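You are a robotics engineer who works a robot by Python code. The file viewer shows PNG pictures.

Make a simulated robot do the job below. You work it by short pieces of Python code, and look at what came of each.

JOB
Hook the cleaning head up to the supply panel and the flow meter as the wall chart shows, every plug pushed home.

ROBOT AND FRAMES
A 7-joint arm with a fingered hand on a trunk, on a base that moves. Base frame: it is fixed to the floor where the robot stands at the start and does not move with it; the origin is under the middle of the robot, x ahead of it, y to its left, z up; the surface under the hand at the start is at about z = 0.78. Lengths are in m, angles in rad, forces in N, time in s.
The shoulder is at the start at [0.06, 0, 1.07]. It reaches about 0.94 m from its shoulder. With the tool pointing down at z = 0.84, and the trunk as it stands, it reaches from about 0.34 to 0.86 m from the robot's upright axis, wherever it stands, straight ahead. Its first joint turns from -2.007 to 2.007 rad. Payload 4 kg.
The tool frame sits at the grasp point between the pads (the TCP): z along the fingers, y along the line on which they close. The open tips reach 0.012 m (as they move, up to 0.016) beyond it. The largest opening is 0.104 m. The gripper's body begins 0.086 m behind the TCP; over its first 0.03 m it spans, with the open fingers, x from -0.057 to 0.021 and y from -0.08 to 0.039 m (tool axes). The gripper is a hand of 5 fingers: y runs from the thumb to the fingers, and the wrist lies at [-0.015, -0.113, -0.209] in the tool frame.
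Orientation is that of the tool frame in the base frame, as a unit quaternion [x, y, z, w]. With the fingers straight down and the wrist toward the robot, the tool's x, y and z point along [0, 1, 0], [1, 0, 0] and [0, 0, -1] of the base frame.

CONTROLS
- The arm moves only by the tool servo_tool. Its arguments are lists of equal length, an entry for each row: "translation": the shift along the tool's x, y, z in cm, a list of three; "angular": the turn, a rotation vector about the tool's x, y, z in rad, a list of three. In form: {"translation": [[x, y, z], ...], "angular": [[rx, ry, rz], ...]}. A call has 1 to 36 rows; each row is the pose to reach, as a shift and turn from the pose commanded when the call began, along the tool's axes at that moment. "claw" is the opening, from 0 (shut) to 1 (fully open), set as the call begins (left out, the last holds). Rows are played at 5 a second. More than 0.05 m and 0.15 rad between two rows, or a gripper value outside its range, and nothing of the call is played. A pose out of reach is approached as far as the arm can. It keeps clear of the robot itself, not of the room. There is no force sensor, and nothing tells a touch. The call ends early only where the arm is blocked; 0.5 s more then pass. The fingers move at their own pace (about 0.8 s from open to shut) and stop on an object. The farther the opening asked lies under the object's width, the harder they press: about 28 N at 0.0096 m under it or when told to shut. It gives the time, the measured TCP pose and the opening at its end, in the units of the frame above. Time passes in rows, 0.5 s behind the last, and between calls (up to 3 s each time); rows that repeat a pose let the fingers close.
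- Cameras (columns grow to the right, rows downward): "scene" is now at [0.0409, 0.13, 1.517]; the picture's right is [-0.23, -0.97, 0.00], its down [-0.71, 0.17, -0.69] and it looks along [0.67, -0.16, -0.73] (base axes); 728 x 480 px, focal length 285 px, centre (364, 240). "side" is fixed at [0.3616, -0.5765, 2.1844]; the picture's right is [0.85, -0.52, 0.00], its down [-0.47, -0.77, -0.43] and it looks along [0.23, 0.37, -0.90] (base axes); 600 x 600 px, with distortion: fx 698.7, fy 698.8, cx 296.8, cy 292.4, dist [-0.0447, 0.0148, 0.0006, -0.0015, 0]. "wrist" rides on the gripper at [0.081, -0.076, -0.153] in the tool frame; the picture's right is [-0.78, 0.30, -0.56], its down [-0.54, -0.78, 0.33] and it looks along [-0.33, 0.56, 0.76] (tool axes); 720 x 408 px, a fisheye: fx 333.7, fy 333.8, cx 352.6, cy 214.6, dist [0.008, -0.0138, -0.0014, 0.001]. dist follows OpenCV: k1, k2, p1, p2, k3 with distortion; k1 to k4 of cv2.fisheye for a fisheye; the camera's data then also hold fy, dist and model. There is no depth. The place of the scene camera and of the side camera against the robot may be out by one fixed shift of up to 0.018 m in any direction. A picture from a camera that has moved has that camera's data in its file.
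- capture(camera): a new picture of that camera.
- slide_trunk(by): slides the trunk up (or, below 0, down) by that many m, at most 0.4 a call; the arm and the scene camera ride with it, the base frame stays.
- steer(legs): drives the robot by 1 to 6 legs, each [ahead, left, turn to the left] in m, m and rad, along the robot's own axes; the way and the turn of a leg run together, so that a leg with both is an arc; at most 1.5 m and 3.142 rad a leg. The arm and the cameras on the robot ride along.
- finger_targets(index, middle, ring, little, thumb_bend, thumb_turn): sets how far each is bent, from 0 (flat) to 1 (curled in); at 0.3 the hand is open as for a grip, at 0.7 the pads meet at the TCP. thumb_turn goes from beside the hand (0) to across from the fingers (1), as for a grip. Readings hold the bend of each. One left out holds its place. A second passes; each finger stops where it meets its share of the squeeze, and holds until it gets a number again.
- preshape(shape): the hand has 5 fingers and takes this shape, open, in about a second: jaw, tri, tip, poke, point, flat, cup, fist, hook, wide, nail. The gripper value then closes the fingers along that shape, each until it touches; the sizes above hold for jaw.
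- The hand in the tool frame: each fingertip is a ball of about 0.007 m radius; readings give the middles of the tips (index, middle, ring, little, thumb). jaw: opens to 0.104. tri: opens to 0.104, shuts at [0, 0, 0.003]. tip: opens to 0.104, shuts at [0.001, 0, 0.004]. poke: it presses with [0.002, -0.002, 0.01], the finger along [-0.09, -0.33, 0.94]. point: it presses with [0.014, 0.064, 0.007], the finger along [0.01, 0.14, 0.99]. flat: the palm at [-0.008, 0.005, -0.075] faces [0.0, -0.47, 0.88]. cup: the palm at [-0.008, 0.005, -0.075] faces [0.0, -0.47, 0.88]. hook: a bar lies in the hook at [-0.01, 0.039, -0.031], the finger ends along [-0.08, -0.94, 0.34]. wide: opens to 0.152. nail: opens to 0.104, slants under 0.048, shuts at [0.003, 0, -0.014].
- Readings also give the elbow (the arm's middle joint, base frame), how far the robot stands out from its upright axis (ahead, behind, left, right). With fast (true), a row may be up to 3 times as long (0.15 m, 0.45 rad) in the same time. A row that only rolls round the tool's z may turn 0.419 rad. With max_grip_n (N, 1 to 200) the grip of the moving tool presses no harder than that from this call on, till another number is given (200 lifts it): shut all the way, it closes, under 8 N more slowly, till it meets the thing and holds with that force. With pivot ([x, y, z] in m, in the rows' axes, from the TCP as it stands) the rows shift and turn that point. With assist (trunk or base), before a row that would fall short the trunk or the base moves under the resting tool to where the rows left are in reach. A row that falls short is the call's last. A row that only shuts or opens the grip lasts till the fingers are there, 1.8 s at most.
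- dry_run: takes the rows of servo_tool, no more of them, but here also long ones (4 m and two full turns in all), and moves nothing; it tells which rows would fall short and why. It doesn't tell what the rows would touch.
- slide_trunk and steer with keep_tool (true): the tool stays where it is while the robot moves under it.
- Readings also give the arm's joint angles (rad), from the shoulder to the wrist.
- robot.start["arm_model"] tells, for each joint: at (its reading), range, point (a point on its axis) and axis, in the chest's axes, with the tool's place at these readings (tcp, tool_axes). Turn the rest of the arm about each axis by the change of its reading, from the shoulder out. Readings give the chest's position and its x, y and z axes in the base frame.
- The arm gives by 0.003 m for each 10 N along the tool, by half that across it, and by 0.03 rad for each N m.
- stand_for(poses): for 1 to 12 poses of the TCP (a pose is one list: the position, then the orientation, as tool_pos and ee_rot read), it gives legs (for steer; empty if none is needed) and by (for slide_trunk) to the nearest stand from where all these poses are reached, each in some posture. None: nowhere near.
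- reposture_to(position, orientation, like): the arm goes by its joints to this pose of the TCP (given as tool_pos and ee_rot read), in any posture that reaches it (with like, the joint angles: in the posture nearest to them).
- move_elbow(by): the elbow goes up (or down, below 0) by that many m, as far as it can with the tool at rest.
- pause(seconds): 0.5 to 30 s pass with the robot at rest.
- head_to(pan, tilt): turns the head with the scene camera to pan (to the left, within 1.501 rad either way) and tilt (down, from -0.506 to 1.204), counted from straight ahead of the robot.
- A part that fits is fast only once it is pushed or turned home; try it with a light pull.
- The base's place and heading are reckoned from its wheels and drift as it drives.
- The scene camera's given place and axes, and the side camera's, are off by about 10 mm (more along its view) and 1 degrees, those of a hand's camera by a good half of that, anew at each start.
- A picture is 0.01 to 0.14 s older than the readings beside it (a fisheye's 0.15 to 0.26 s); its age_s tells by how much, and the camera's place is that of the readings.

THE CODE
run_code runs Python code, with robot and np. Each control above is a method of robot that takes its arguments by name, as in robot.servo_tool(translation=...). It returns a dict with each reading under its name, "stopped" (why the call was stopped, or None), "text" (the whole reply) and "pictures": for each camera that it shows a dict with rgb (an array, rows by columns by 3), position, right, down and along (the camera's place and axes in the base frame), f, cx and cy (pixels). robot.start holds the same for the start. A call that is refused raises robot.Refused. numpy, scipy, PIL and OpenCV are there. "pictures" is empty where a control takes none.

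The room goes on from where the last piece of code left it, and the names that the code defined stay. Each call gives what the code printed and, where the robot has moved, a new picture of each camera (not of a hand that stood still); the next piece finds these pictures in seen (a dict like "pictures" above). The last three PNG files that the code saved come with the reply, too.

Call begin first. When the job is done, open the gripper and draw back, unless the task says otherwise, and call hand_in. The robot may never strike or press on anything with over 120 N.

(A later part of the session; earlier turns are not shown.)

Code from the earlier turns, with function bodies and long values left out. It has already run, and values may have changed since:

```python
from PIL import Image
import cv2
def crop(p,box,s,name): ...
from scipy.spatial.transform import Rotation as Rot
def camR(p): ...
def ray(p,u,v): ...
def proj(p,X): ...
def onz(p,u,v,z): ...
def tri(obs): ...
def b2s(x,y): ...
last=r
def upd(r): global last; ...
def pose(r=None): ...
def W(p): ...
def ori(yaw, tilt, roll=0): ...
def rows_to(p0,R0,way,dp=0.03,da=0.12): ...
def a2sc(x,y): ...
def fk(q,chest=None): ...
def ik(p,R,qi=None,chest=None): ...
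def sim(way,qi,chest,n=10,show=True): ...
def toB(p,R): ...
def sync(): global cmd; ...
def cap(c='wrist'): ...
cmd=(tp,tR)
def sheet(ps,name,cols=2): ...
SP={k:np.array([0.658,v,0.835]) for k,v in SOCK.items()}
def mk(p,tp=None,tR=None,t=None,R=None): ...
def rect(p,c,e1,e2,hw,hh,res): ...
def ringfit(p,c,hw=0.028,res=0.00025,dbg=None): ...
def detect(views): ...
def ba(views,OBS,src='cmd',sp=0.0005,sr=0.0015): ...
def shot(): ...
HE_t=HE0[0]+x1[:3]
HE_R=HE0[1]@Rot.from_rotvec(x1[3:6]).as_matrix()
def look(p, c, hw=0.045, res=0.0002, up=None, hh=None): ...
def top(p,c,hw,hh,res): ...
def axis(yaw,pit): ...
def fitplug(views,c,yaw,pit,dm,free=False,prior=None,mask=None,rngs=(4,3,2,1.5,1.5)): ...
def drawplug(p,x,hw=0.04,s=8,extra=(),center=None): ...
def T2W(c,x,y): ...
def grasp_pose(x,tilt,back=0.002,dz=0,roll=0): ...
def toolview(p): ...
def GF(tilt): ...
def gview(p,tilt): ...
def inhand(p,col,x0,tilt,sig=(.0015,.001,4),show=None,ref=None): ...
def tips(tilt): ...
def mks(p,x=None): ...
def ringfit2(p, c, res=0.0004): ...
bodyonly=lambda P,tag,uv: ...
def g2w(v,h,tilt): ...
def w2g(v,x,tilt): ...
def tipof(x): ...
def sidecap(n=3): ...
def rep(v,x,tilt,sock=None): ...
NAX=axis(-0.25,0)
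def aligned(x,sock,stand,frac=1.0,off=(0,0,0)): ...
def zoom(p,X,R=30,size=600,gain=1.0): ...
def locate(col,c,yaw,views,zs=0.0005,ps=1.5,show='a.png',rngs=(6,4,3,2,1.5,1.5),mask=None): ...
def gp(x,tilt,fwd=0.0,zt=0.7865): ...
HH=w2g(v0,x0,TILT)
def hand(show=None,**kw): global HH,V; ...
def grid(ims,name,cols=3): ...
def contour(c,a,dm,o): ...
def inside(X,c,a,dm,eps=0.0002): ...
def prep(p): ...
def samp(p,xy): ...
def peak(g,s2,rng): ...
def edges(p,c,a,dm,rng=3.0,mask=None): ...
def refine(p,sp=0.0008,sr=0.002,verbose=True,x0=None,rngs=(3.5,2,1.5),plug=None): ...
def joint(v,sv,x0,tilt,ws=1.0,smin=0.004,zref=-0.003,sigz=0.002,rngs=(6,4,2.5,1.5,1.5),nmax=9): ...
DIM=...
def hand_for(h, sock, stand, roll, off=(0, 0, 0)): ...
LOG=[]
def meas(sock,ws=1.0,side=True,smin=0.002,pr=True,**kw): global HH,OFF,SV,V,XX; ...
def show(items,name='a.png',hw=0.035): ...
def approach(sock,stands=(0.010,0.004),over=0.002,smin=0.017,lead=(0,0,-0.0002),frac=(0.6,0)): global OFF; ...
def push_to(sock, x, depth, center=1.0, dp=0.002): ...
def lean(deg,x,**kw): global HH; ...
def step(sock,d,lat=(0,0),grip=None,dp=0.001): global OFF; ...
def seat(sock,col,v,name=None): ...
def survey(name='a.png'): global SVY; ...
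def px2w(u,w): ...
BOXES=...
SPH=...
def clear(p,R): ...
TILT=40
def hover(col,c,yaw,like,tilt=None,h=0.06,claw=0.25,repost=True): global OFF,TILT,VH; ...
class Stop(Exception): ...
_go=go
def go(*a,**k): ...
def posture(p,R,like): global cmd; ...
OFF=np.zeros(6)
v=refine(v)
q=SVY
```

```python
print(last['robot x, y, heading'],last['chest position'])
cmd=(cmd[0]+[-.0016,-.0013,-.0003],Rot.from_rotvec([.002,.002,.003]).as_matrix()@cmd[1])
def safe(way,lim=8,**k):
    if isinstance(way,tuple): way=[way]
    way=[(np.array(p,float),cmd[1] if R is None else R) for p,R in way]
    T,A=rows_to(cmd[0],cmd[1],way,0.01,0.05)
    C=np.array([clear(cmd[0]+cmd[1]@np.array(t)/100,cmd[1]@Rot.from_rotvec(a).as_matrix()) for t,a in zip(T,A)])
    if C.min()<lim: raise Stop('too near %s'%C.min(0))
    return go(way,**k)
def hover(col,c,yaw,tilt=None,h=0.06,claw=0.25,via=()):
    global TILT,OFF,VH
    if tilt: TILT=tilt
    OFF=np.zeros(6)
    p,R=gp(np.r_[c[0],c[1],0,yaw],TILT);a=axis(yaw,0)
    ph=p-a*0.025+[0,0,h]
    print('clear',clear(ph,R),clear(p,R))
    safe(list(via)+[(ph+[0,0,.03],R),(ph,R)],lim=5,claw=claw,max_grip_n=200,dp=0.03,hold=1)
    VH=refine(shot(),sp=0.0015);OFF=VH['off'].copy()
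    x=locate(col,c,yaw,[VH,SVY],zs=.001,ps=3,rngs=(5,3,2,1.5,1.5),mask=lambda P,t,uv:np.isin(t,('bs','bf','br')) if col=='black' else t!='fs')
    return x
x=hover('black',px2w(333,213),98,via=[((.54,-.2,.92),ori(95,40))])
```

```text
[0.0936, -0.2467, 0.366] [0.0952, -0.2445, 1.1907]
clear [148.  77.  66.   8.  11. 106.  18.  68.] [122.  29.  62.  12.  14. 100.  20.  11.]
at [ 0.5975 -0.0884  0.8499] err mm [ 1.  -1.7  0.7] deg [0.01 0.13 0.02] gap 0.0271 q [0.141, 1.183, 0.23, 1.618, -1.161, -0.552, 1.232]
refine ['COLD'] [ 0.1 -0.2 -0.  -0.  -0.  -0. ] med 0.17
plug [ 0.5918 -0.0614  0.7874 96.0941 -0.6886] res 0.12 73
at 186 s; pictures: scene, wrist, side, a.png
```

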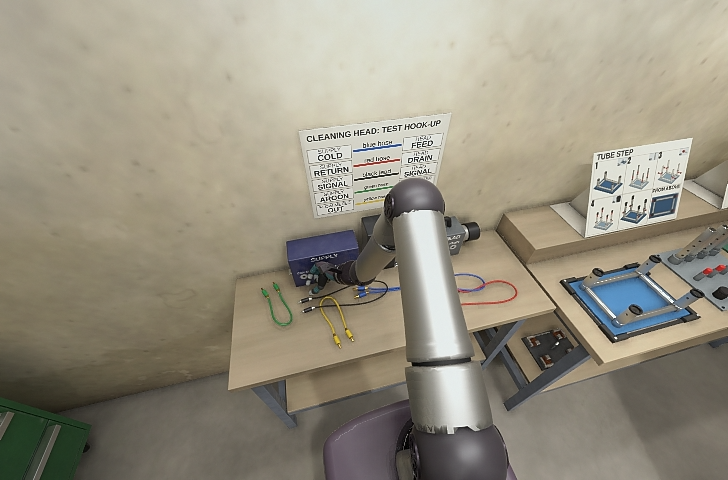

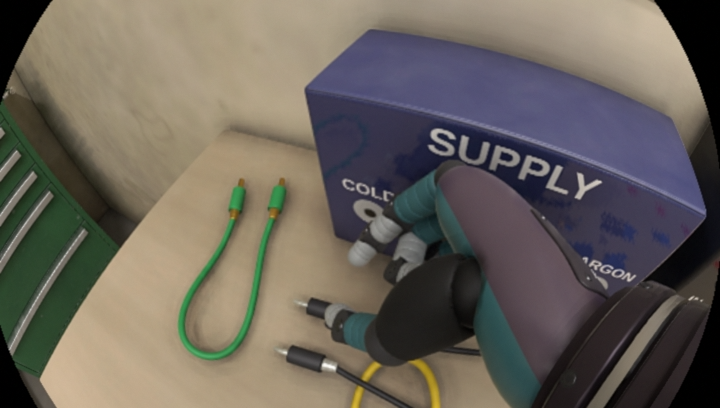

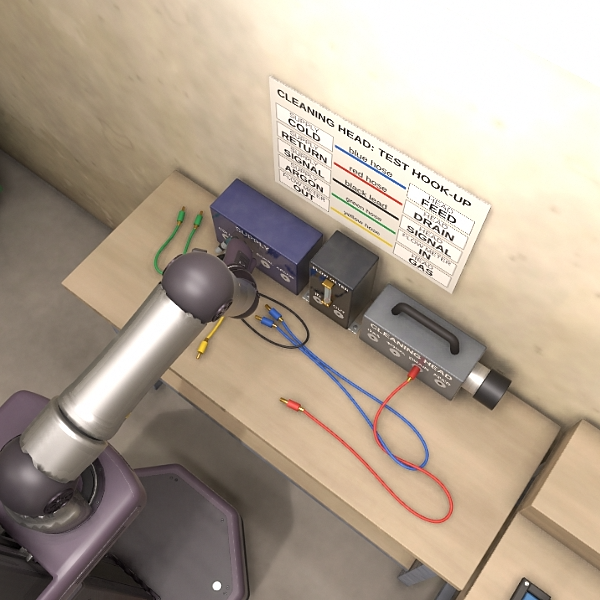

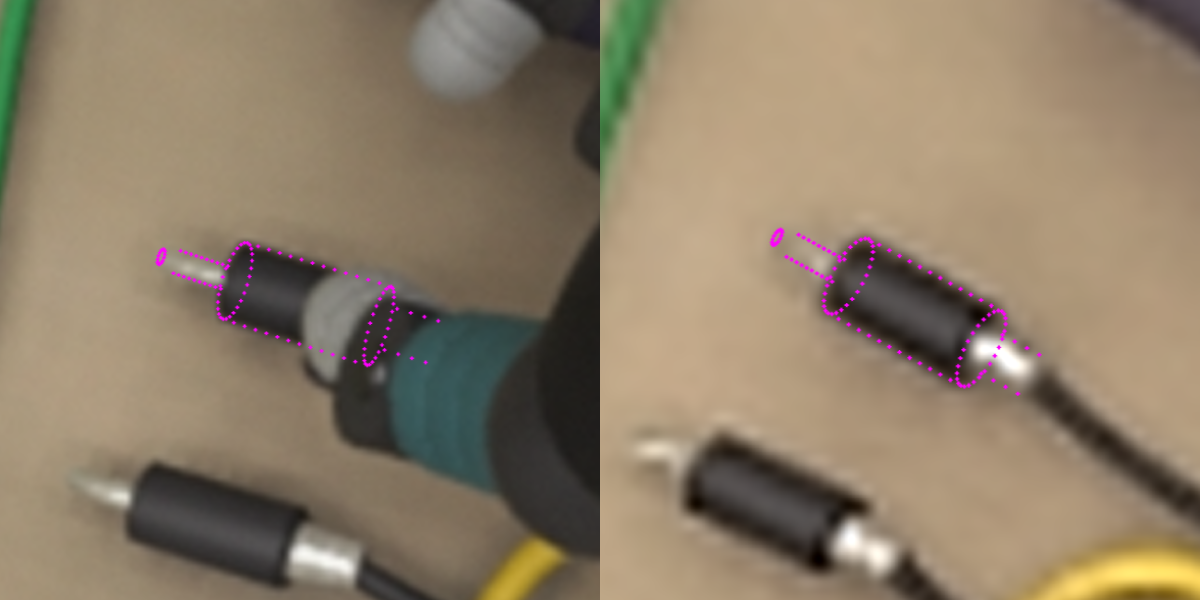

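```python
def bmask(col): return (lambda P,t,uv:np.isin(t,('bs','bf','br'))) if col=='black' else (lambda P,t,uv:t!='fs')
def lower(col,x,fwd=-0.001,zt=0.7875,claw=0.22,slide=0.0,lat=0.0):
    global HH,OFF,V
    p,R=gp(x,TILT,fwd,zt);a=axis(x[3],0);sd_=np.array([-a[1],a[0],0])
    safe((p-OFF[:3]+[0,0,.012]-a*.004,R),lim=3,claw=claw,dp=0.02,hold=1,quiet=True)
    va=refine(shot(),sp=0.001);OFF=va['off'].copy();tips(TILT)
    x=locate(col,x,x[3],[va,SVY],zs=.001,ps=3,rngs=(3,2,1.5,1.5),mask=bmask(col))
    p,R=gp(x,TILT,fwd,zt);p=p-OFF[:3];a=axis(x[3],0)
    way=[(p+a*slide+sd_*lat+[0,0,.012],R),(p+a*slide+sd_*lat+[0,0,.002],R)] if (slide or lat) else [(p+[0,0,.008],R)]
    go(way+[(p,R)],dp=0.004,hold=1)
    V=refine(shot(),sp=0.001);tips(TILT)
    x2=locate(col,x,x[3],[V],zs=.0003,ps=1,rngs=(5,3,2,1.5),mask=bmask(col))
    HH=w2g(V,x2,TILT);print('in grip frame',(HH[:3]*1000).round(1),HH[3:5].round(1),'tcp',V['ep'])
    return x2
x=lower('black',x)
```

```text
refine ['COLD', 'ARGON'] [ 0.6  0.  -0.1 -1.1  0.   1.5] med 0.12
tips [[3.1, -17.7, -2.3], [1.8, 19.1, -2.6]] gap 0.0221 [0.61, 0.93, 0.95, 0.96, 0.62, 1.0]
plug [ 0.5925 -0.0607  0.7865 99.5563  6.908 ] res 0.18 86
at [ 0.5932 -0.0639  0.7917] err mm [ 0.3 -0.   1.4] deg [-0.09  0.29 -0.22] gap 0.0225 q [0.091, 1.339, 0.227, 1.51, -1.103, -0.564, 1.152]
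refine ['COLD', 'SSIG', 'ARGON'] [ 0.7 -0.2  1.5 -0.4 -0.4  0.2] med 0.12
tips [[3.1, -17.7, -2.3], [1.8, 19.1, -2.6]] gap 0.0225 [0.61, 0.93, 0.95, 0.96, 0.61, 1.0]
plug [ 0.5933 -0.0601  0.7838 98.2532  0.2044] res 0.15 47
in grip frame [ 3.9 -0.3 -8. ] [-1.3  0.2] tcp [ 0.5936 -0.064   0.7918]
at 189 s; pictures: scene, wrist, side, a.png
```

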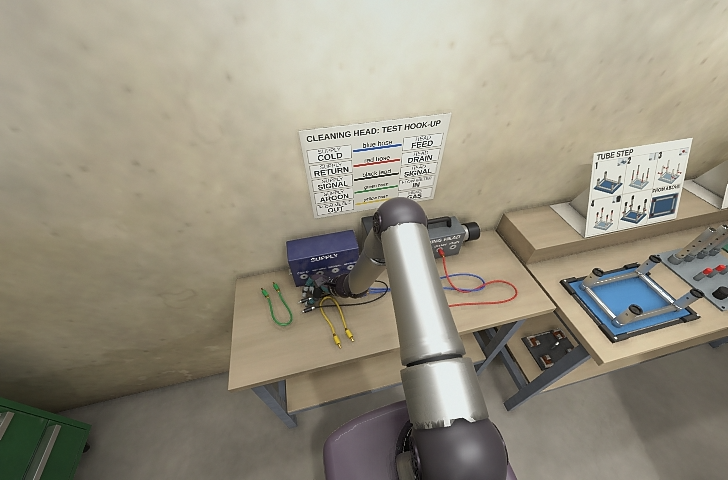

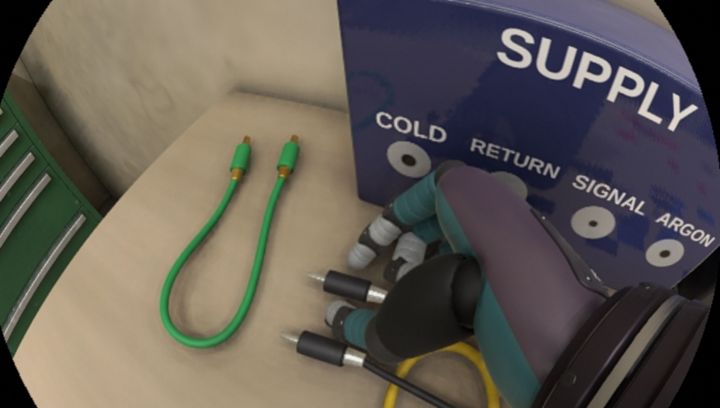

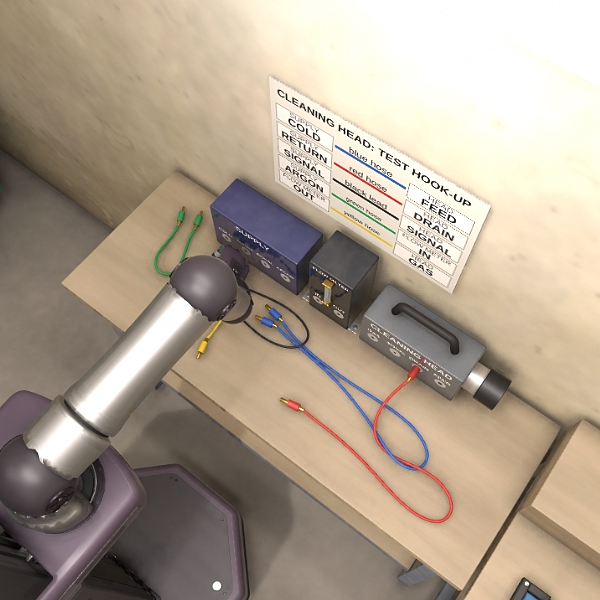

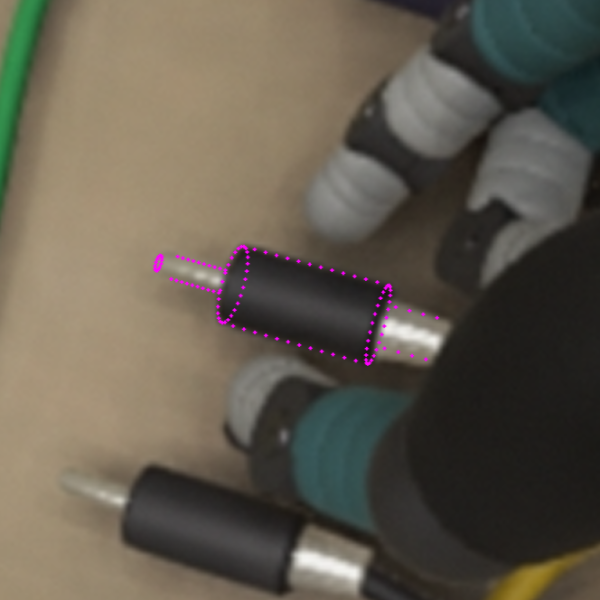

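```python
def fitplug(views,c,yaw,pit,dm,free=False,prior=None,mask=None,rngs=(4,3,2,1.5,1.5)):
    x=np.r_[c,yaw,pit,dm].astype(float);nf=11 if free else 5;x00=x.copy();dx=np.r_[[1e-5]*3,.01,.01,[1e-5]*6]
    for rg in rngs:
        E=[edges(p,x[:3],axis(x[3],x[4]),x[5:],rg*(1 if p.get('model')=='fisheye' else .6)+.2,mask) for p in views];ne=sum(len(e[0]) for e in E)
        def f(y):
            z=np.r_[y,x[nf:]];e=[((proj(p,contour(z[:3],axis(z[3],z[4]),z[5:],p['position'])[0][i])-t)*n).sum(1) for p,(i,t,n) in zip(views,E)]
            e.append((z[:3]-x00[:3])/0.02);e.append((z[3:5]-x00[3:5])/60)
            if free: e.append((z[5:]-x00[5:])/0.002)
            if prior is not None: e.append(prior(z))
            return np.concatenate(e)
        for it in range(6):
            y=x[:nf].copy();e=f(y);J=np.stack([(f(y+np.eye(nf)[i]*dx[i])-e)/dx[i] for i in range(nf)],1);w=1/(1+(e/max(.35,rg/5))**2);w[ne:]=1
            x[:nf]=y-np.linalg.solve(J.T@(J*w[:,None]),J.T@(w*e))
    return x,np.median(np.abs(e[:ne])) if ne else 9,ne
for c0,yw in (((.5925,-.0607),98),((.5527,-.0664),98.5)):
    y,e,n=fitplug([V],np.r_[c0,.7868],yw,0,DIM['black'],free=True,prior=lambda z:np.array([(z[2]-.7802-z[6])/.00005,z[4]/.05]),mask=bmask('black'),rngs=(3,2,1.5));print(y[:5],y[5:7]*1000,e,n)
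TILT=35
x[2]=0.7868
p,R=gp(np.r_[.5925,-.0607,0,98.3],TILT,-0.001,0.7872);p=p-[.0006,0,0]
go([(p+[0,0,.003],R),(p,R)],dp=0.003,da=0.05,hold=1)
V=refine(shot(),sp=0.001);tips(TILT);print(V['ep'])
```

```text
[ 0.5922 -0.061   0.7868 97.7996  0.    ] [24.999   6.5936] 0.16664946509695874 40
[ 0.5525 -0.066   0.7869 98.3476  0.    ] [24.5992  6.6852] 0.1547763197291593 39
at [ 0.5933 -0.0644  0.7919] err mm [ 0.4 -0.8  1.8] deg [-0.06  0.05  0.23] gap 0.0235 q [0.031, 1.299, 0.192, 1.546, -0.949, -0.522, 1.033]
refine ['COLD'] [ 1.9 -0.4  1.1 -1.1 -0.   1.4] med 0.11
tips [[2.9, -17.7, -2.6], [1.7, 20.6, -2.0]] gap 0.0234 [0.61, 0.93, 0.95, 0.96, 0.61, 1.0]
[ 0.5947 -0.064   0.7912]
at 191 s; pictures: scene, wrist, side
```

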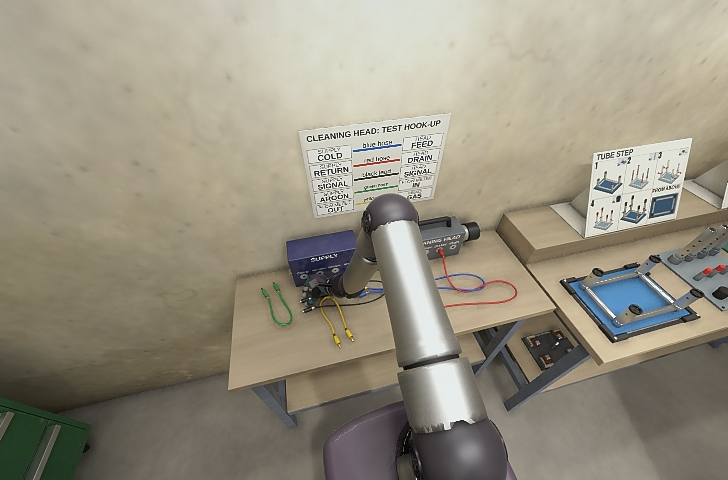

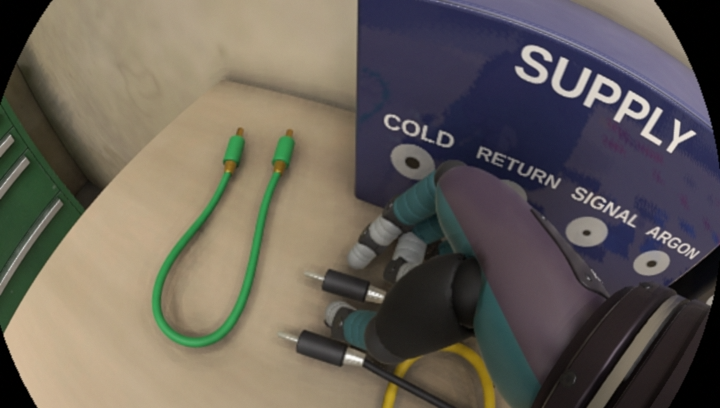

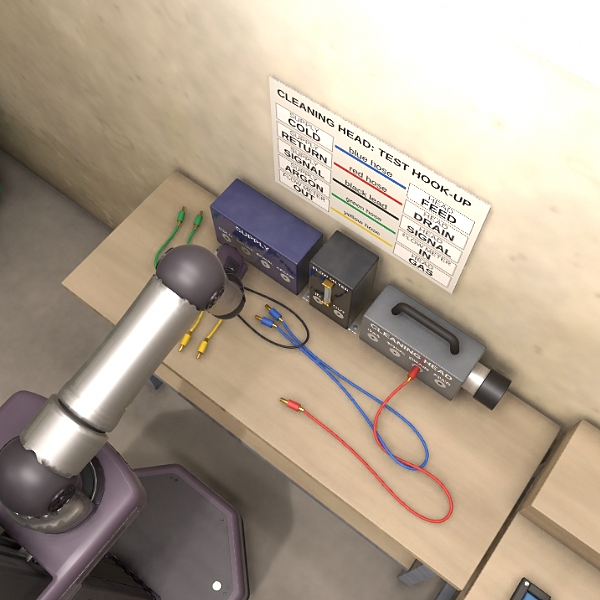

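```python
for k in ('black','green','yellow'): DIM[k][0]=.025;DIM[k][1]=.0066
TILT=40
p,R=gp(np.r_[.5922,-.061,0,98],TILT,-0.001,0.7880);p=p-[.0010,0,0]
go([(p+[0,0,.003],R),(p,R)],dp=0.003,da=0.05,hold=1)
V=refine(shot(),sp=0.001);tips(TILT)
x=locate('black',(.5922,-.061),98,[V],zs=.0001,ps=.3,rngs=(4,3,2,1.5),mask=bmask('black'));HH=w2g(V,x,TILT);print(HH[:5])
_joint=joint
def joint(v,sv,x0,tilt,ws=1.0,smin=0.004,zref=-0.0045,sigz=0.0015,rngs=(6,4,2.5,1.5,1.5),nmax=9):
    x=x0.copy();dx=np.r_[[1e-5]*3,.01,.01];M=(v['eR']@GF(tilt).T).T;blk=x[8]<0.0024
    for rg in rngs:
        a=axis(x[3],x[4]);c=x[:3].copy()
        def mw(P,t,uv):
            m=(t!='fs')&(P[:,0]<nmax)&~(np.isin(t,('bs','br'))&(((P-c)@M.T)[:,1]>0)&((P-c)@a<0.0095))
            return m&~np.isin(t,('ps','pt')) if blk else m
        E=[(v,1.0,edges(v,c,a,x[5:],rg,mw))]
        if blk: E.append((v,1.0,ridge(v,c,a,x[5:],min(rg,3),nmax)))
        if sv is not None: E.append((sv,ws,edges(sv,c,a,x[5:],max(1,rg/3),lambda P,t,uv:((P-c)@a>smin)&(P[:,0]<nmax)&(~np.isin(t,('ps','pt')) if blk else True))))
        def f(y):
            aa=axis(y[3],y[4]);e=[w*((proj(p,(y[:3]+np.outer(i,aa)) if i.dtype==float else contour(y[:3],aa,x[5:],p['position'])[0][i])-t)*n).sum(1) for p,w,(i,t,n) in E]
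            e.append([.4*((M@(y[:3]-v['ep']))[2]-zref)/sigz,.4*np.degrees(np.arcsin((M@aa)[2]))/25]);return np.concatenate(e)
        for it in range(5):
            y=x[:5];e=f(y);J=np.stack([(f(y+np.eye(5)[i]*dx[i])-e)/dx[i] for i in range(5)],1);w=1/(1+(e/max(0.35,rg/5))**2);w[-2:]=1
            x[:5]=y-np.linalg.solve(J.T@(J*w[:,None])+np.diag(1e-3/np.r_[[.001]*3,2,2]**2),J.T@(w*e))
    return x
def ridge(p,c,a,dm,rg,nmax=9):
    # the steel pin is greyer than bench and panel: centre of the low-b* band
    s_=np.linspace(dm[0]/2+.003,dm[0]/2+dm[2]-.003,8);P=c+np.outer(s_,a);uv=proj(p,P);tg=proj(p,P+a*1e-4)-uv;n=np.stack([tg[:,1],-tg[:,0]],1);n/=np.linalg.norm(n,axis=1)[:,None]
    hw=dm[3]/np.linalg.norm(c-p['position'])*p['f'];k=int(round(hw/.125));m=int(2/.125)
    s=np.arange(-int(rg*8)-k-m,int(rg*8)+k+m+1)*.125;pr=samp(p,uv[:,None]+n[:,None]*s[None,:,None])*[.25,1,1]
    cs=np.concatenate([np.zeros((len(P),1,3)),np.cumsum(pr,1)],1);j=np.arange(k+m,len(s)-k-m)
    inn=(cs[:,j+k+1]-cs[:,j-k])/(2*k+1);L=(cs[:,j-k]-cs[:,j-k-m])/m;R_=(cs[:,j+k+m+1]-cs[:,j+k+1])/m
    g=np.linalg.norm(inn-(L+R_)/2,axis=-1)-.5*np.linalg.norm(L-R_,axis=-1);jj,gm,ok=peak(g,s[j],rg);ok&=(gm>1.5)&(P[:,0]<nmax)
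    return s_[ok],(uv+n*s[j][jj][:,None])[ok],n[ok]
ims=[hand()]
go((cmd[0],None),claw=0.0,max_grip_n=5,hold=3,quiet=True)
go((cmd[0],None),claw=0.0,max_grip_n=12,hold=2,quiet=True);ims.append(hand())
go([(cmd[0]+[0,0,.012],None)],dp=0.004,quiet=True);go([(cmd[0]+[-.02,0,.05],None)],dp=0.015);ims.append(hand())
grid(ims,'a.png')
```

```text
at [ 0.5923 -0.0657  0.7915] err mm [ 0.2 -1.5  0.8] deg [ 0.03  0.34 -0.08] gap 0.0231 q [0.089, 1.335, 0.23, 1.527, -1.04, -0.565, 1.11]
refine ['COLD', 'SSIG', 'ARGON'] [ 0.5 -0.3  1.1 -1.  -0.5  0.3] med 0.12
tips [[3.1, -17.7, -2.3], [1.3, 19.2, -2.5]] gap 0.0234 [0.61, 0.93, 0.95, 0.96, 0.61, 1.0]
plug [ 0.5923 -0.0611  0.7868 97.4987  0.0127] res 0.14 40
[ 0.0034 -0.0001 -0.0049 -0.5182  0.0757]
c(grip) [ 3.3 -0.2 -4.9] yaw,pit(grip) [-1.7 -2.7] | W yaw,pit [96.3 -2.8]
tips [[3.1, -17.7, -2.3], [1.3, 19.2, -2.5]] gap 0.0237 [0.61, 0.93, 0.95, 0.96, 0.61, 1.0]
c(grip) [ 3.1  3.  -3.7] yaw,pit(grip) [ 0.4 -0.3] | W yaw,pit [98.4 -0.3]
tips [[3.0, -8.5, -2.7], [2.8, 14.0, -1.6]] gap 0.0066 [0.68, 1.0, 1.0, 1.0, 0.66, 1.0]
at [ 0.5734 -0.0653  0.8538] err mm [ 1.2 -1.1  1.1] deg [-0.12  0.35 -0.06] gap 0.0036 q [0.108, 1.157, 0.248, 1.703, -1.005, -0.553, 1.1]
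c(grip) [ 4.1  2.3 -4.6] yaw,pit(grip) [0.9 2. ] | W yaw,pit [99.  2.]
tips [[4.0, -10.1, -2.9], [4.0, 13.3, -1.7]] gap 0.0053 [0.65, 1.0, 1.0, 1.0, 0.66, 1.0]
at 201 s; pictures: scene, wrist, side, a.png
```

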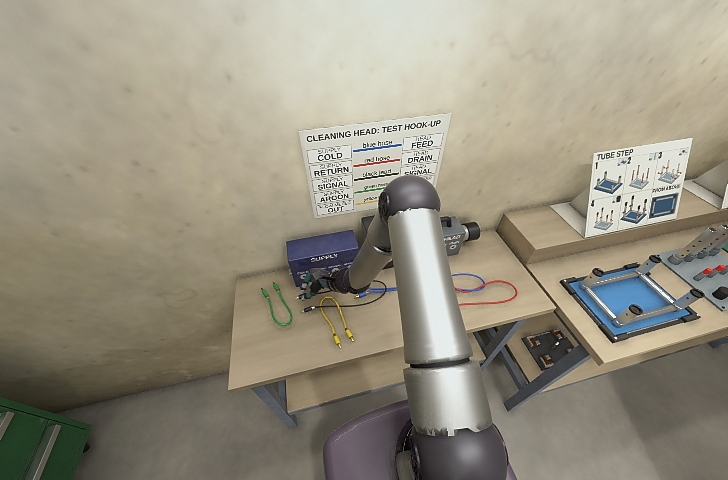

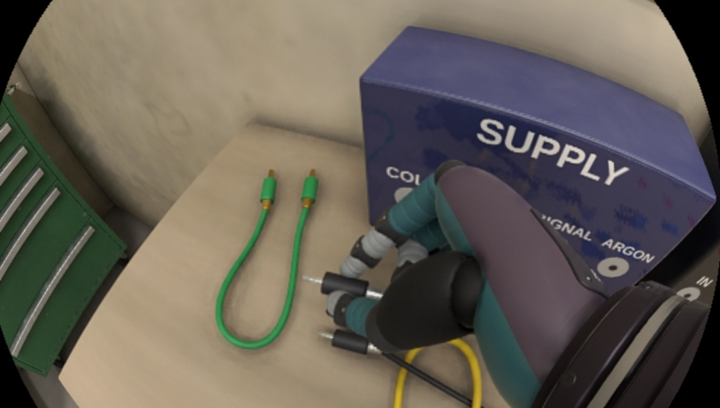

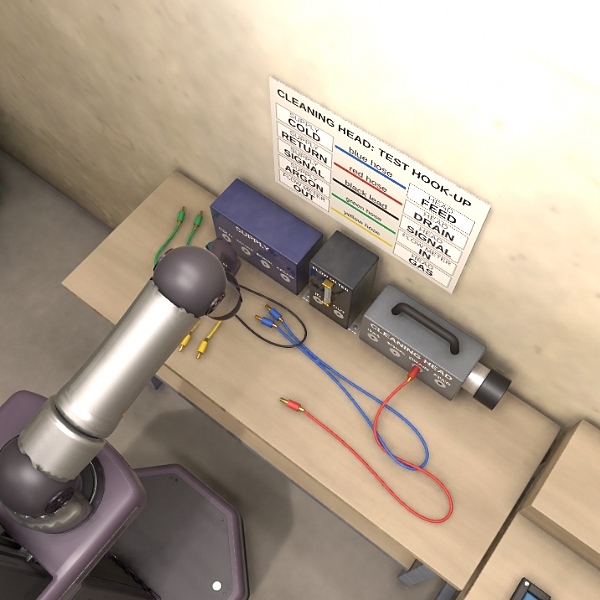

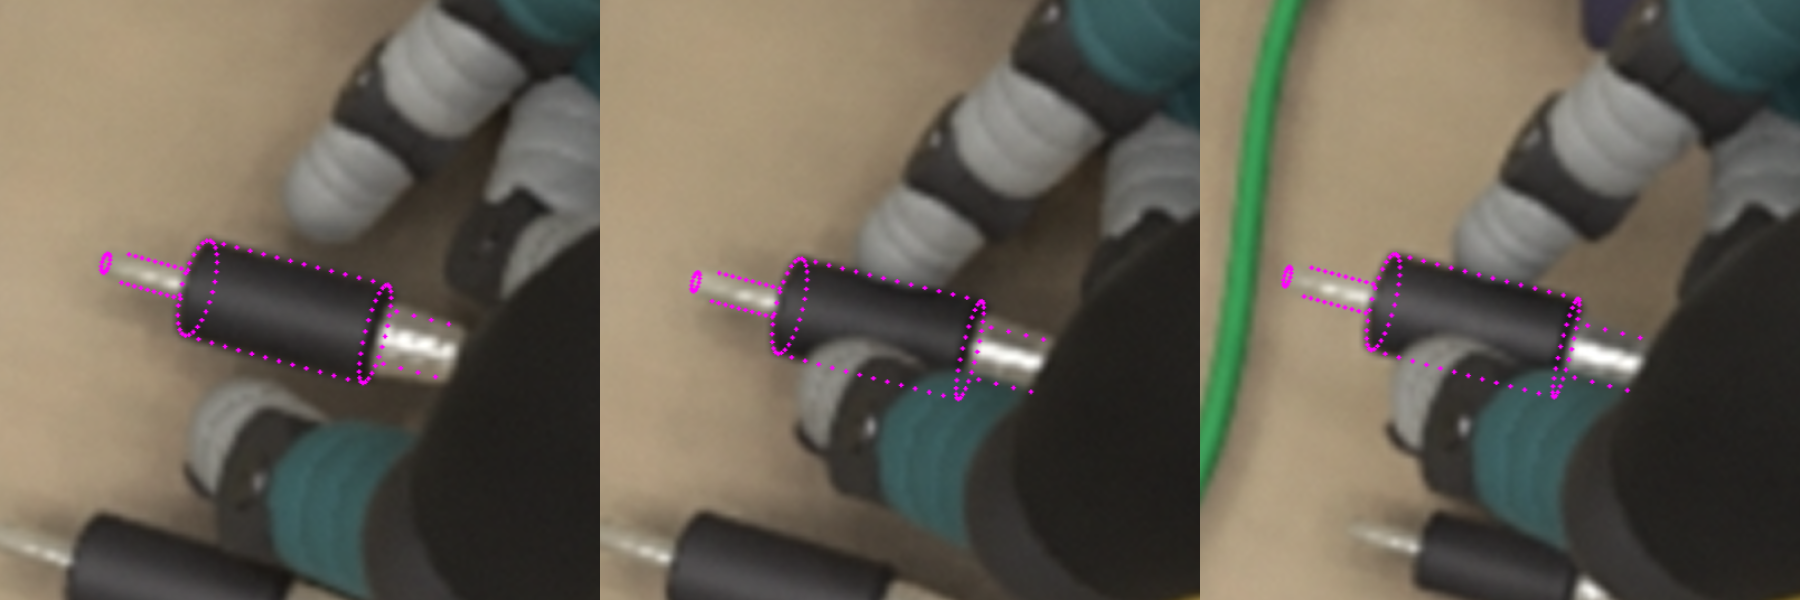

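```python
OFF=np.zeros(6)
p,R=hand_for(HH,'HSIG',0.03,-10)
safe([((.55,-.14,.91),ori(85,40)),((.53,-.30,.93),ori(50,40)),((.54,-.45,.90),ori(15,40,-5)),(p+[-.02,0,.02],R),(p,R)],dp=0.03,da=0.13,hold=1);tips(TILT)
x=meas('HSIG',smin=0.005,sp=0.0015);OFF=V['off'].copy()
go(aligned(x,'HSIG',0.015),hold=1);x=meas('HSIG',smin=0.005);print(last['clock'])
show(LOG[-2:])
```

```text
at [ 0.5932 -0.5243  0.8395] err mm [-0.9 -1.4 -1.3] deg [0.16 0.35 0.18] gap 0.0053 q [0.122, 1.223, -0.197, 1.684, 0.838, -0.73, 0.73]
tips [[4.0, -10.1, -2.9], [4.0, 13.3, -1.7]] gap 0.0053 [0.66, 1.0, 1.0, 1.0, 0.67, 1.0]
refine ['GAS', 'HSIG', 'DRAIN', 'FEED'] [-1.  -1.7 -0.4  1.1  0.6  0.3] med 0.14
wrist:c(grip) [ 4.   1.9 -4.8] yaw,pit(grip) [-2.6 -0.3] | W yaw,pit [-4.1 -1.7] tip-sock [-31.2  -3.7  -1.4]
both: c(grip) [ 4.1  1.8 -5.1] yaw,pit(grip) [-3.2 -1.8] | W yaw,pit [-4.9 -3.1] tip-sock [-31.2  -4.3  -2.3]
at [ 0.6097 -0.522   0.8407] err mm [-0.1 -1.1 -0.9] deg [-0.14  0.08 -0.08] gap 0.0052 q [0.157, 1.246, -0.183, 1.667, 0.677, -0.775, 0.826]
refine ['GAS', 'HSIG', 'DRAIN', 'FEED'] [-1.  -1.5 -0.3  2.4  0.9 -2.2] med 0.14
wrist:c(grip) [ 3.7  2.5 -4.8] yaw,pit(grip) [-2. -2.] | W yaw,pit [ 0.7 -0.4] tip-sock [-15.6   1.5   0.1]
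both: c(grip) [ 3.8  2.4 -5. ] yaw,pit(grip) [-2.4 -3.1] | W yaw,pit [ 0.2 -1.4] tip-sock [-15.5   1.1  -0.5]
206.3
at 206 s; pictures: scene, wrist, side, a.png
```

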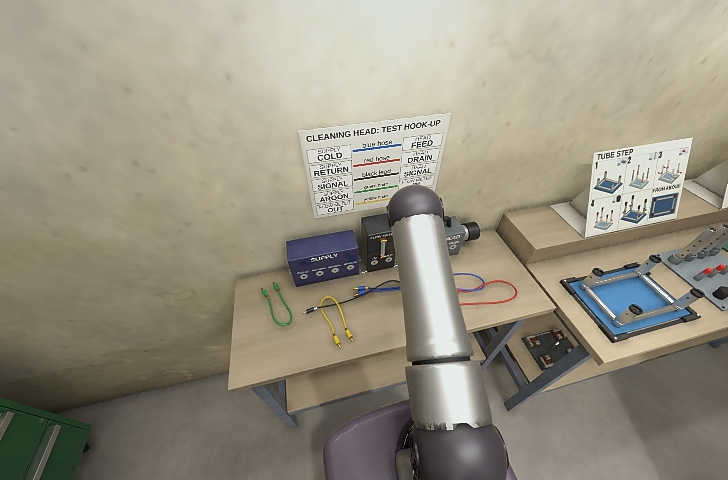

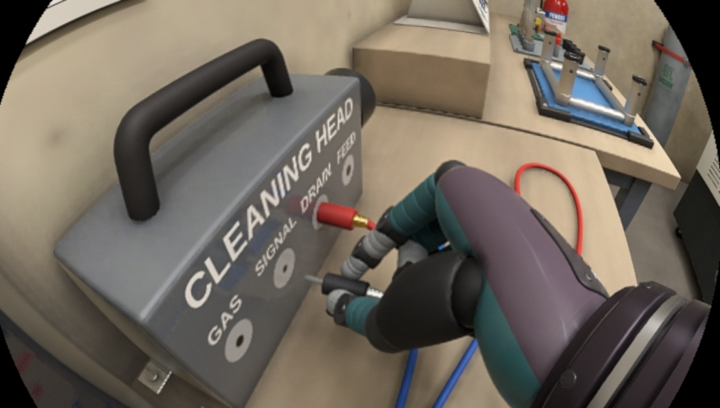

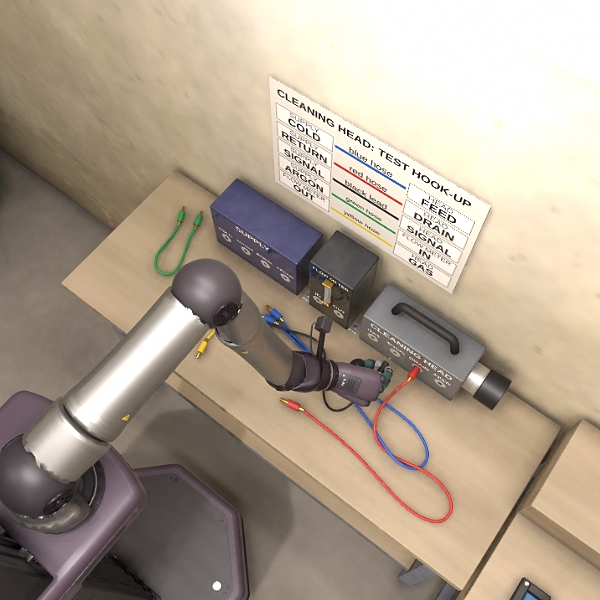

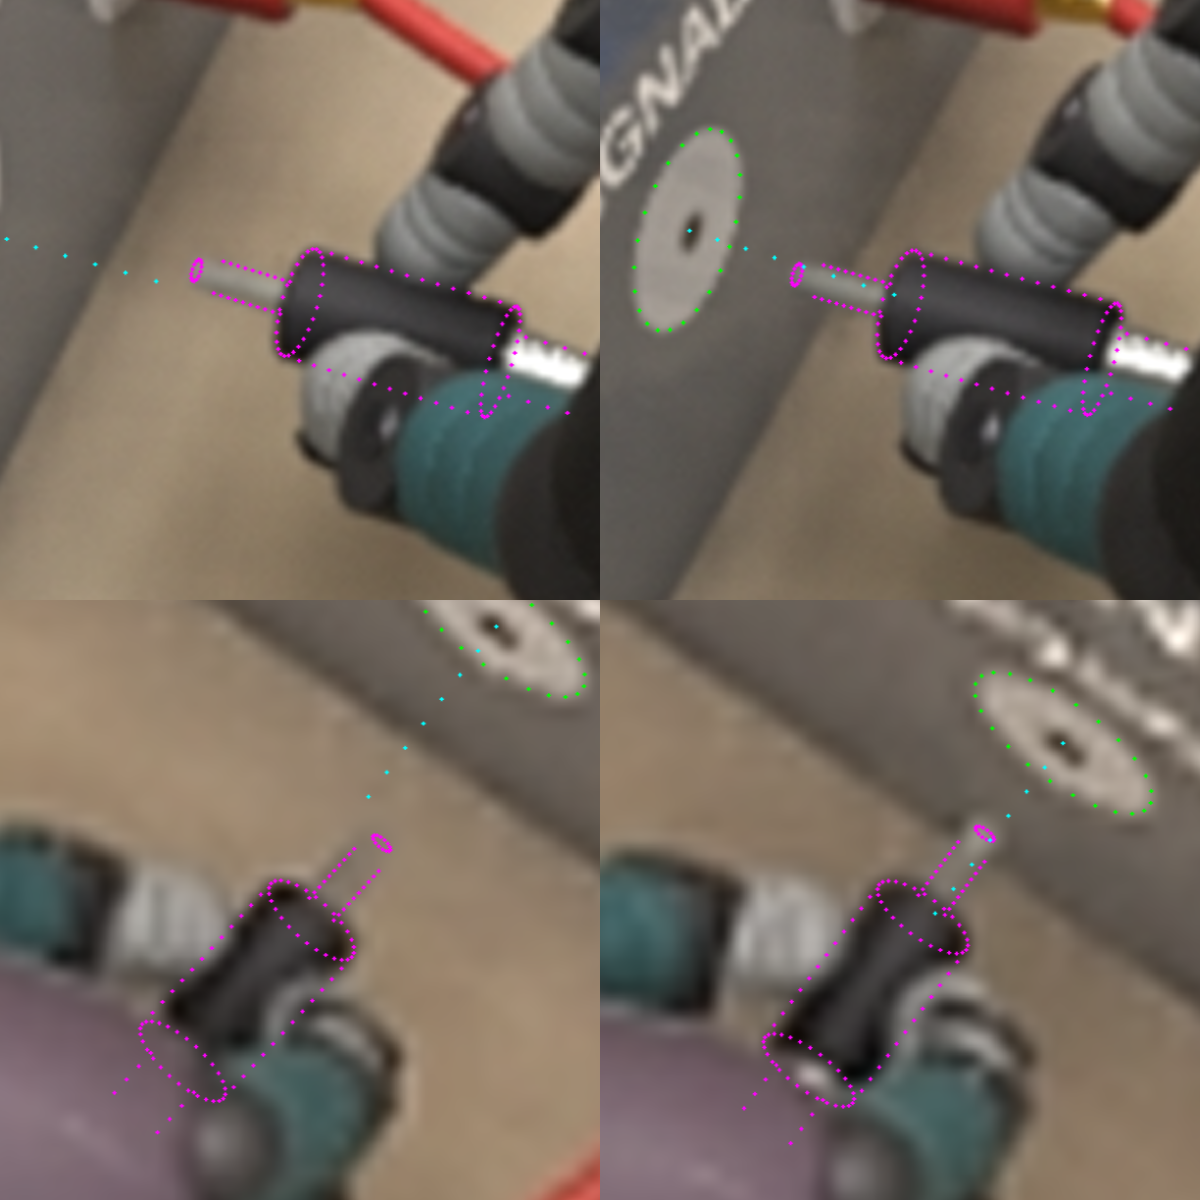

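```python
def approach(sock,stands=(0.008,0.003),over=0.002,smin=0.017,lead=(0,0,0),frac=(0.5,0),tol=0.0007):
    global OFF
    x=meas(sock,smin=smin,pr=False)
    for s,fr in zip(stands,frac):
        safe(aligned(x,sock,s,frac=fr),lim=-3,dp=0.008,hold=1,quiet=True);x=meas(sock,smin=smin);OFF=V['off'].copy()
    for i in range(2):
        e=tipof(x)-SP[sock]
        if np.hypot(e[1],e[2])<tol: break
        go(aligned(x,sock,stands[-1],frac=0),hold=1,quiet=True);x=meas(sock,smin=smin);OFF=V['off'].copy()
    e=tipof(x)-SP[sock]
    if np.hypot(e[1],e[2])>0.0015: print('not settled');return x
    p1,R=aligned(x,sock,0.002,frac=0,off=lead);p2,_=aligned(x,sock,-over,frac=0,off=lead)
    go([(p1,R),(p2,R)],dp=0.002,hold=1);tips(TILT)
    x=meas(sock,smin=smin,nmax=SP[sock][0]-0.0015,sp=0.0015);print('clock',last['clock'])
    return x
x=approach('HSIG',smin=0.005);show(LOG[-3:],hw=.028)
```

```text
refine ['GAS', 'HSIG', 'DRAIN', 'FEED'] [-1.  -2.  -0.7  3.2  1.2 -1. ] med 0.12
wrist:c(grip) [ 3.6  2.6 -4.5] yaw,pit(grip) [-2.  -2.9] | W yaw,pit [ 0.6 -0.4] tip-sock [-8.1  0.1  0. ]
both: c(grip) [ 3.7  2.4 -5. ] yaw,pit(grip) [-2.6 -4.5] | W yaw,pit [-0.2 -1.9] tip-sock [-7.9 -0.6 -1.1]
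refine ['GAS', 'HSIG', 'DRAIN', 'FEED'] [-0.3 -1.3 -0.3  3.6  1.2 -0.1] med 0.14
wrist:c(grip) [ 3.6  2.5 -5.2] yaw,pit(grip) [-0.3 -0.6] | W yaw,pit [2.7 1.5] tip-sock [-2.4  2.   1.8]
both: c(grip) [ 3.5  2.6 -5. ] yaw,pit(grip) [-1.  -2.1] | W yaw,pit [1.8 0.2] tip-sock [-2.5  1.8  1.4]
refine ['GAS', 'HSIG', 'DRAIN', 'FEED'] [-0.  -0.6  0.   4.4  1.6 -0.5] med 0.13
wrist:c(grip) [ 3.2  2.6 -5. ] yaw,pit(grip) [ -3.  -10.8] | W yaw,pit [-1.7 -8.1] tip-sock [-3.3 -0.8 -3.5]
both: c(grip) [ 3.3  2.4 -5.6] yaw,pit(grip) [-2.1 -8.9] | W yaw,pit [-0.5 -6.3] tip-sock [-3.1 -0.6 -3.2]
refine ['GAS', 'HSIG', 'DRAIN', 'FEED'] [-0.4 -1.7 -1.1  4.9  2.   0.5] med 0.13
wrist:c(grip) [ 3.3  2.3 -5.9] yaw,pit(grip) [-1.1 -6.9] | W yaw,pit [ 0.9 -4.6] tip-sock [-3.2 -0.6 -0.5]
both: c(grip) [ 3.3  2.4 -5.8] yaw,pit(grip) [ 0.1 -3.8] | W yaw,pit [ 2.6 -1.8] tip-sock [-3.2  0.2  0.9]
at [ 0.6265 -0.5244  0.8426] err mm [-0.4 -1.6 -1. ] deg [ 0.15  0.17 -0.06] gap 0.0045 q [0.157, 1.255, -0.182, 1.614, 0.7, -0.747, 0.803]
tips [[3.5, -9.4, -1.8], [2.5, 13.2, -2.8]] gap 0.0045 [0.67, 1.0, 1.0, 1.0, 0.67, 1.0]
refine ['GAS', 'HSIG', 'DRAIN', 'FEED'] [-1.3 -1.9 -0.2  5.1  2.1 -0.1] med 0.12
wrist:c(grip) [ 3.3  2.4 -5.6] yaw,pit(grip) [2.4 0.5] | W yaw,pit [5.5 2.1] tip-sock [1.  1.2 2.8]
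both: c(grip) [ 3.5  2.2 -6.1] yaw,pit(grip) [ 1.  -2.3] | W yaw,pit [ 3.6 -0.4] tip-sock [1.2 0.  1.2]
clock 210.3
at 210 s; pictures: scene, wrist, side, a.png
```

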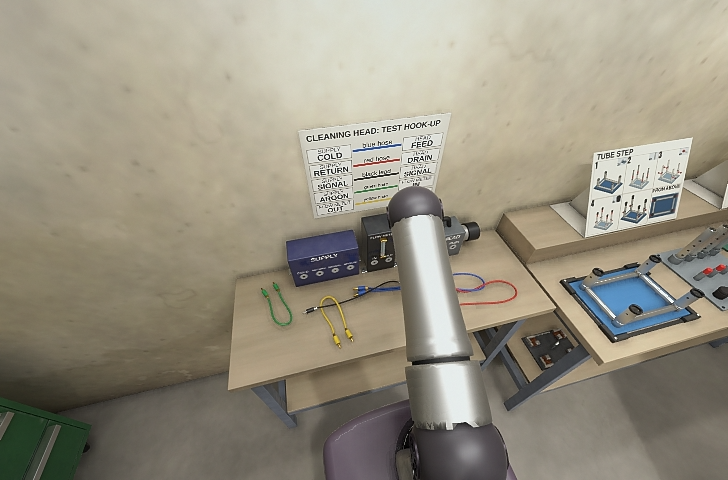

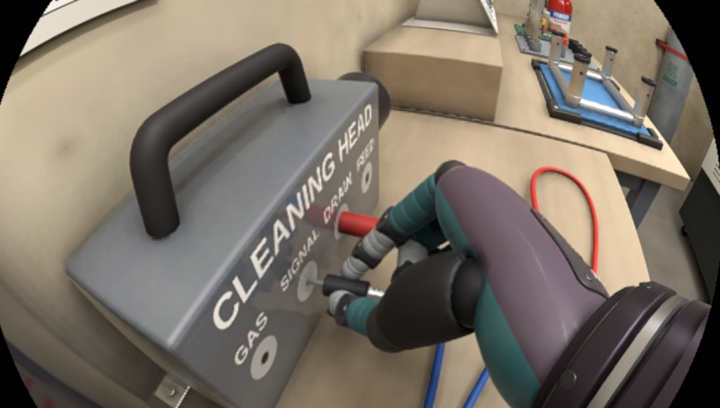

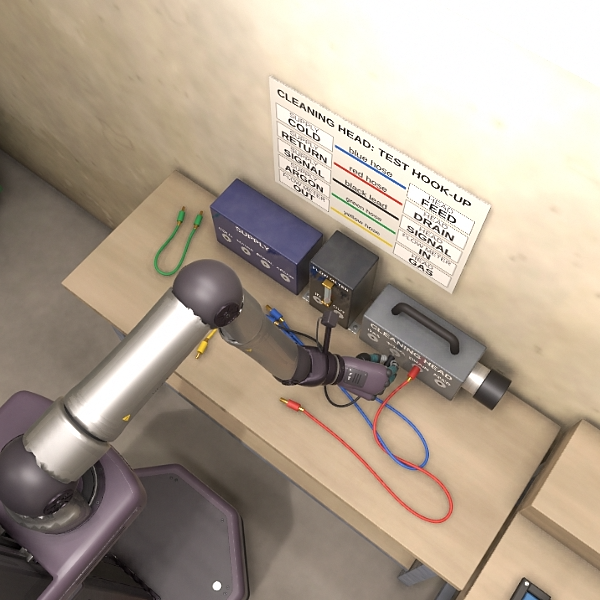

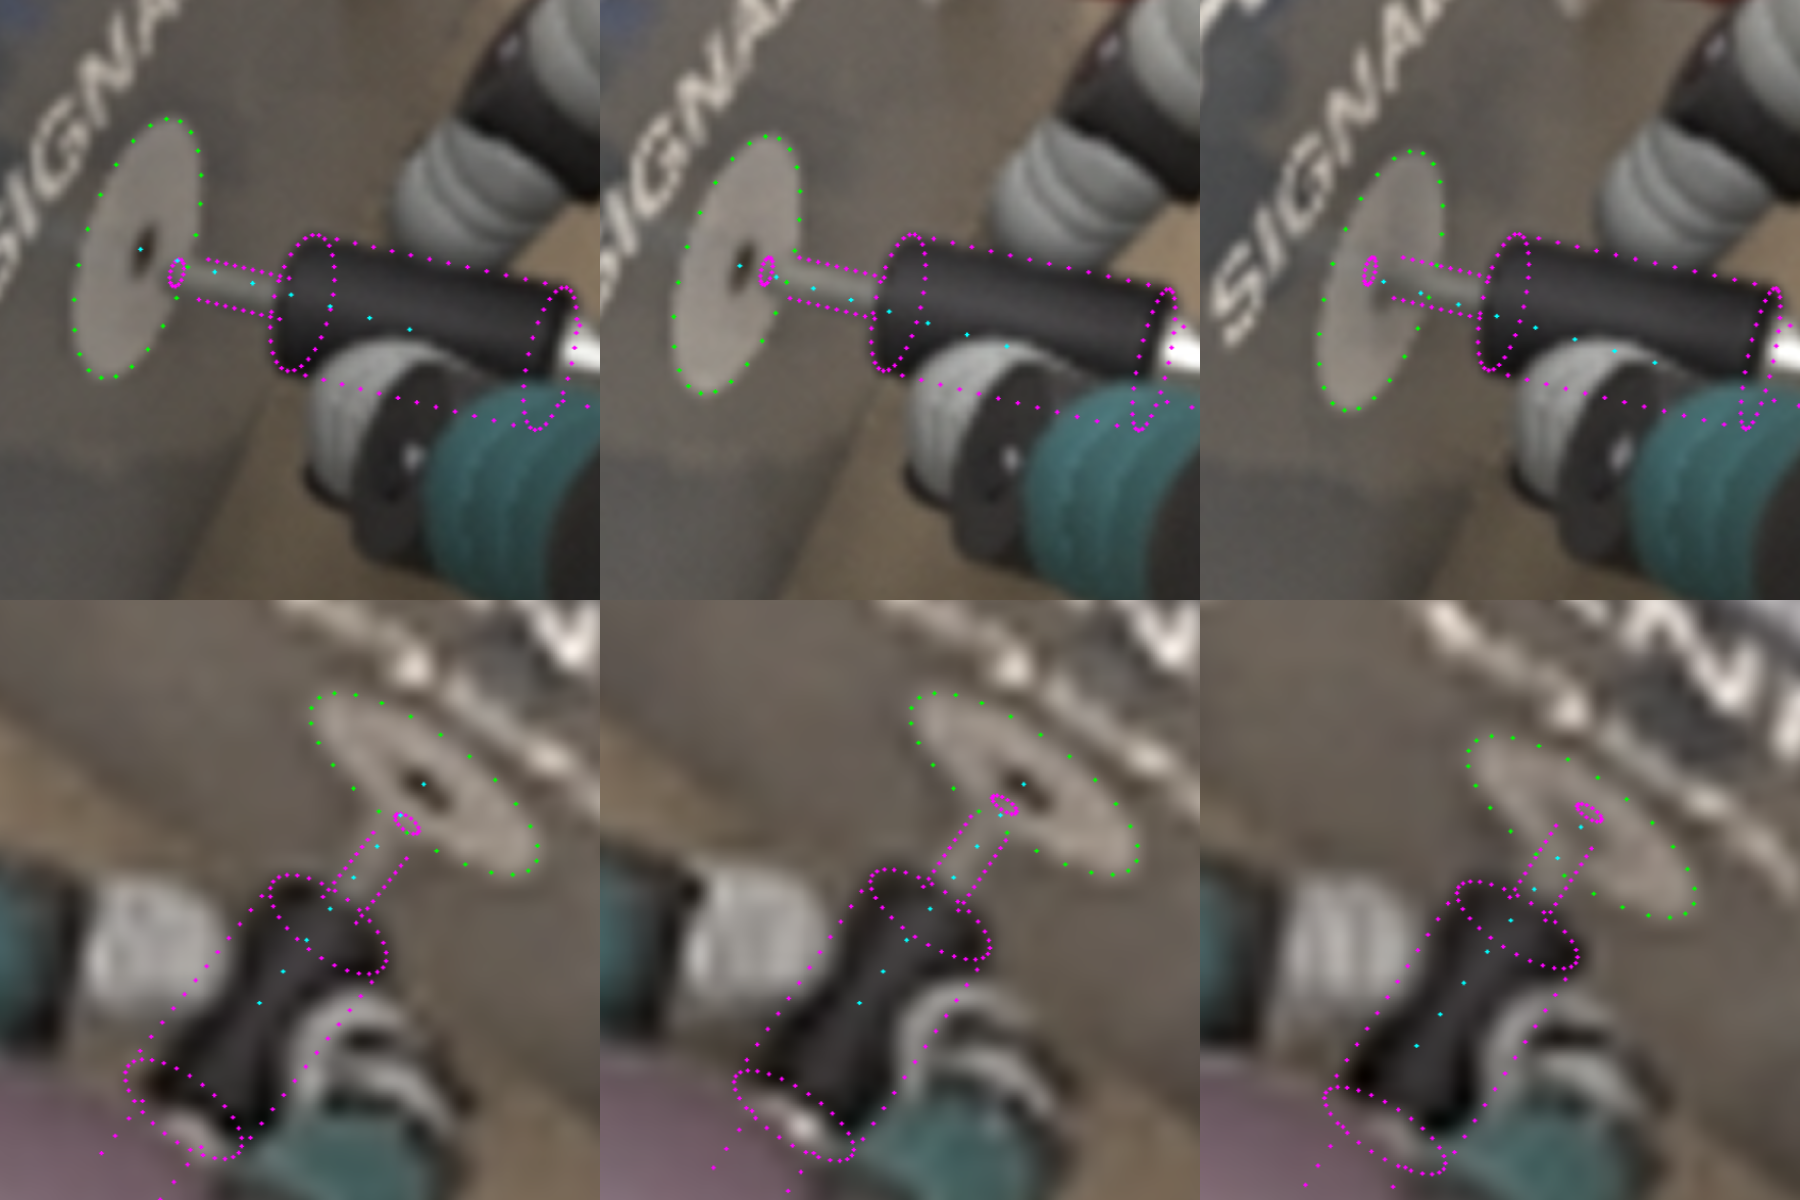

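```python
x=step('HSIG',0.0015,lat=(0.0004,-0.0004));show(LOG[-2:],hw=.028)
```

```text
depth 1.8 c-axis [-1.3  2.1] ang [5.8 2.2] lag [-1.4 -2.4  0.1] [-0.  -1.8 -0.9] grip c [ 2.9  2.5 -5.2] tips [[3.5, -9.4, -1.8], [2.1, 13.4, -1.9]] 0.0045
at 211 s; pictures: scene, wrist, side, a.png
```

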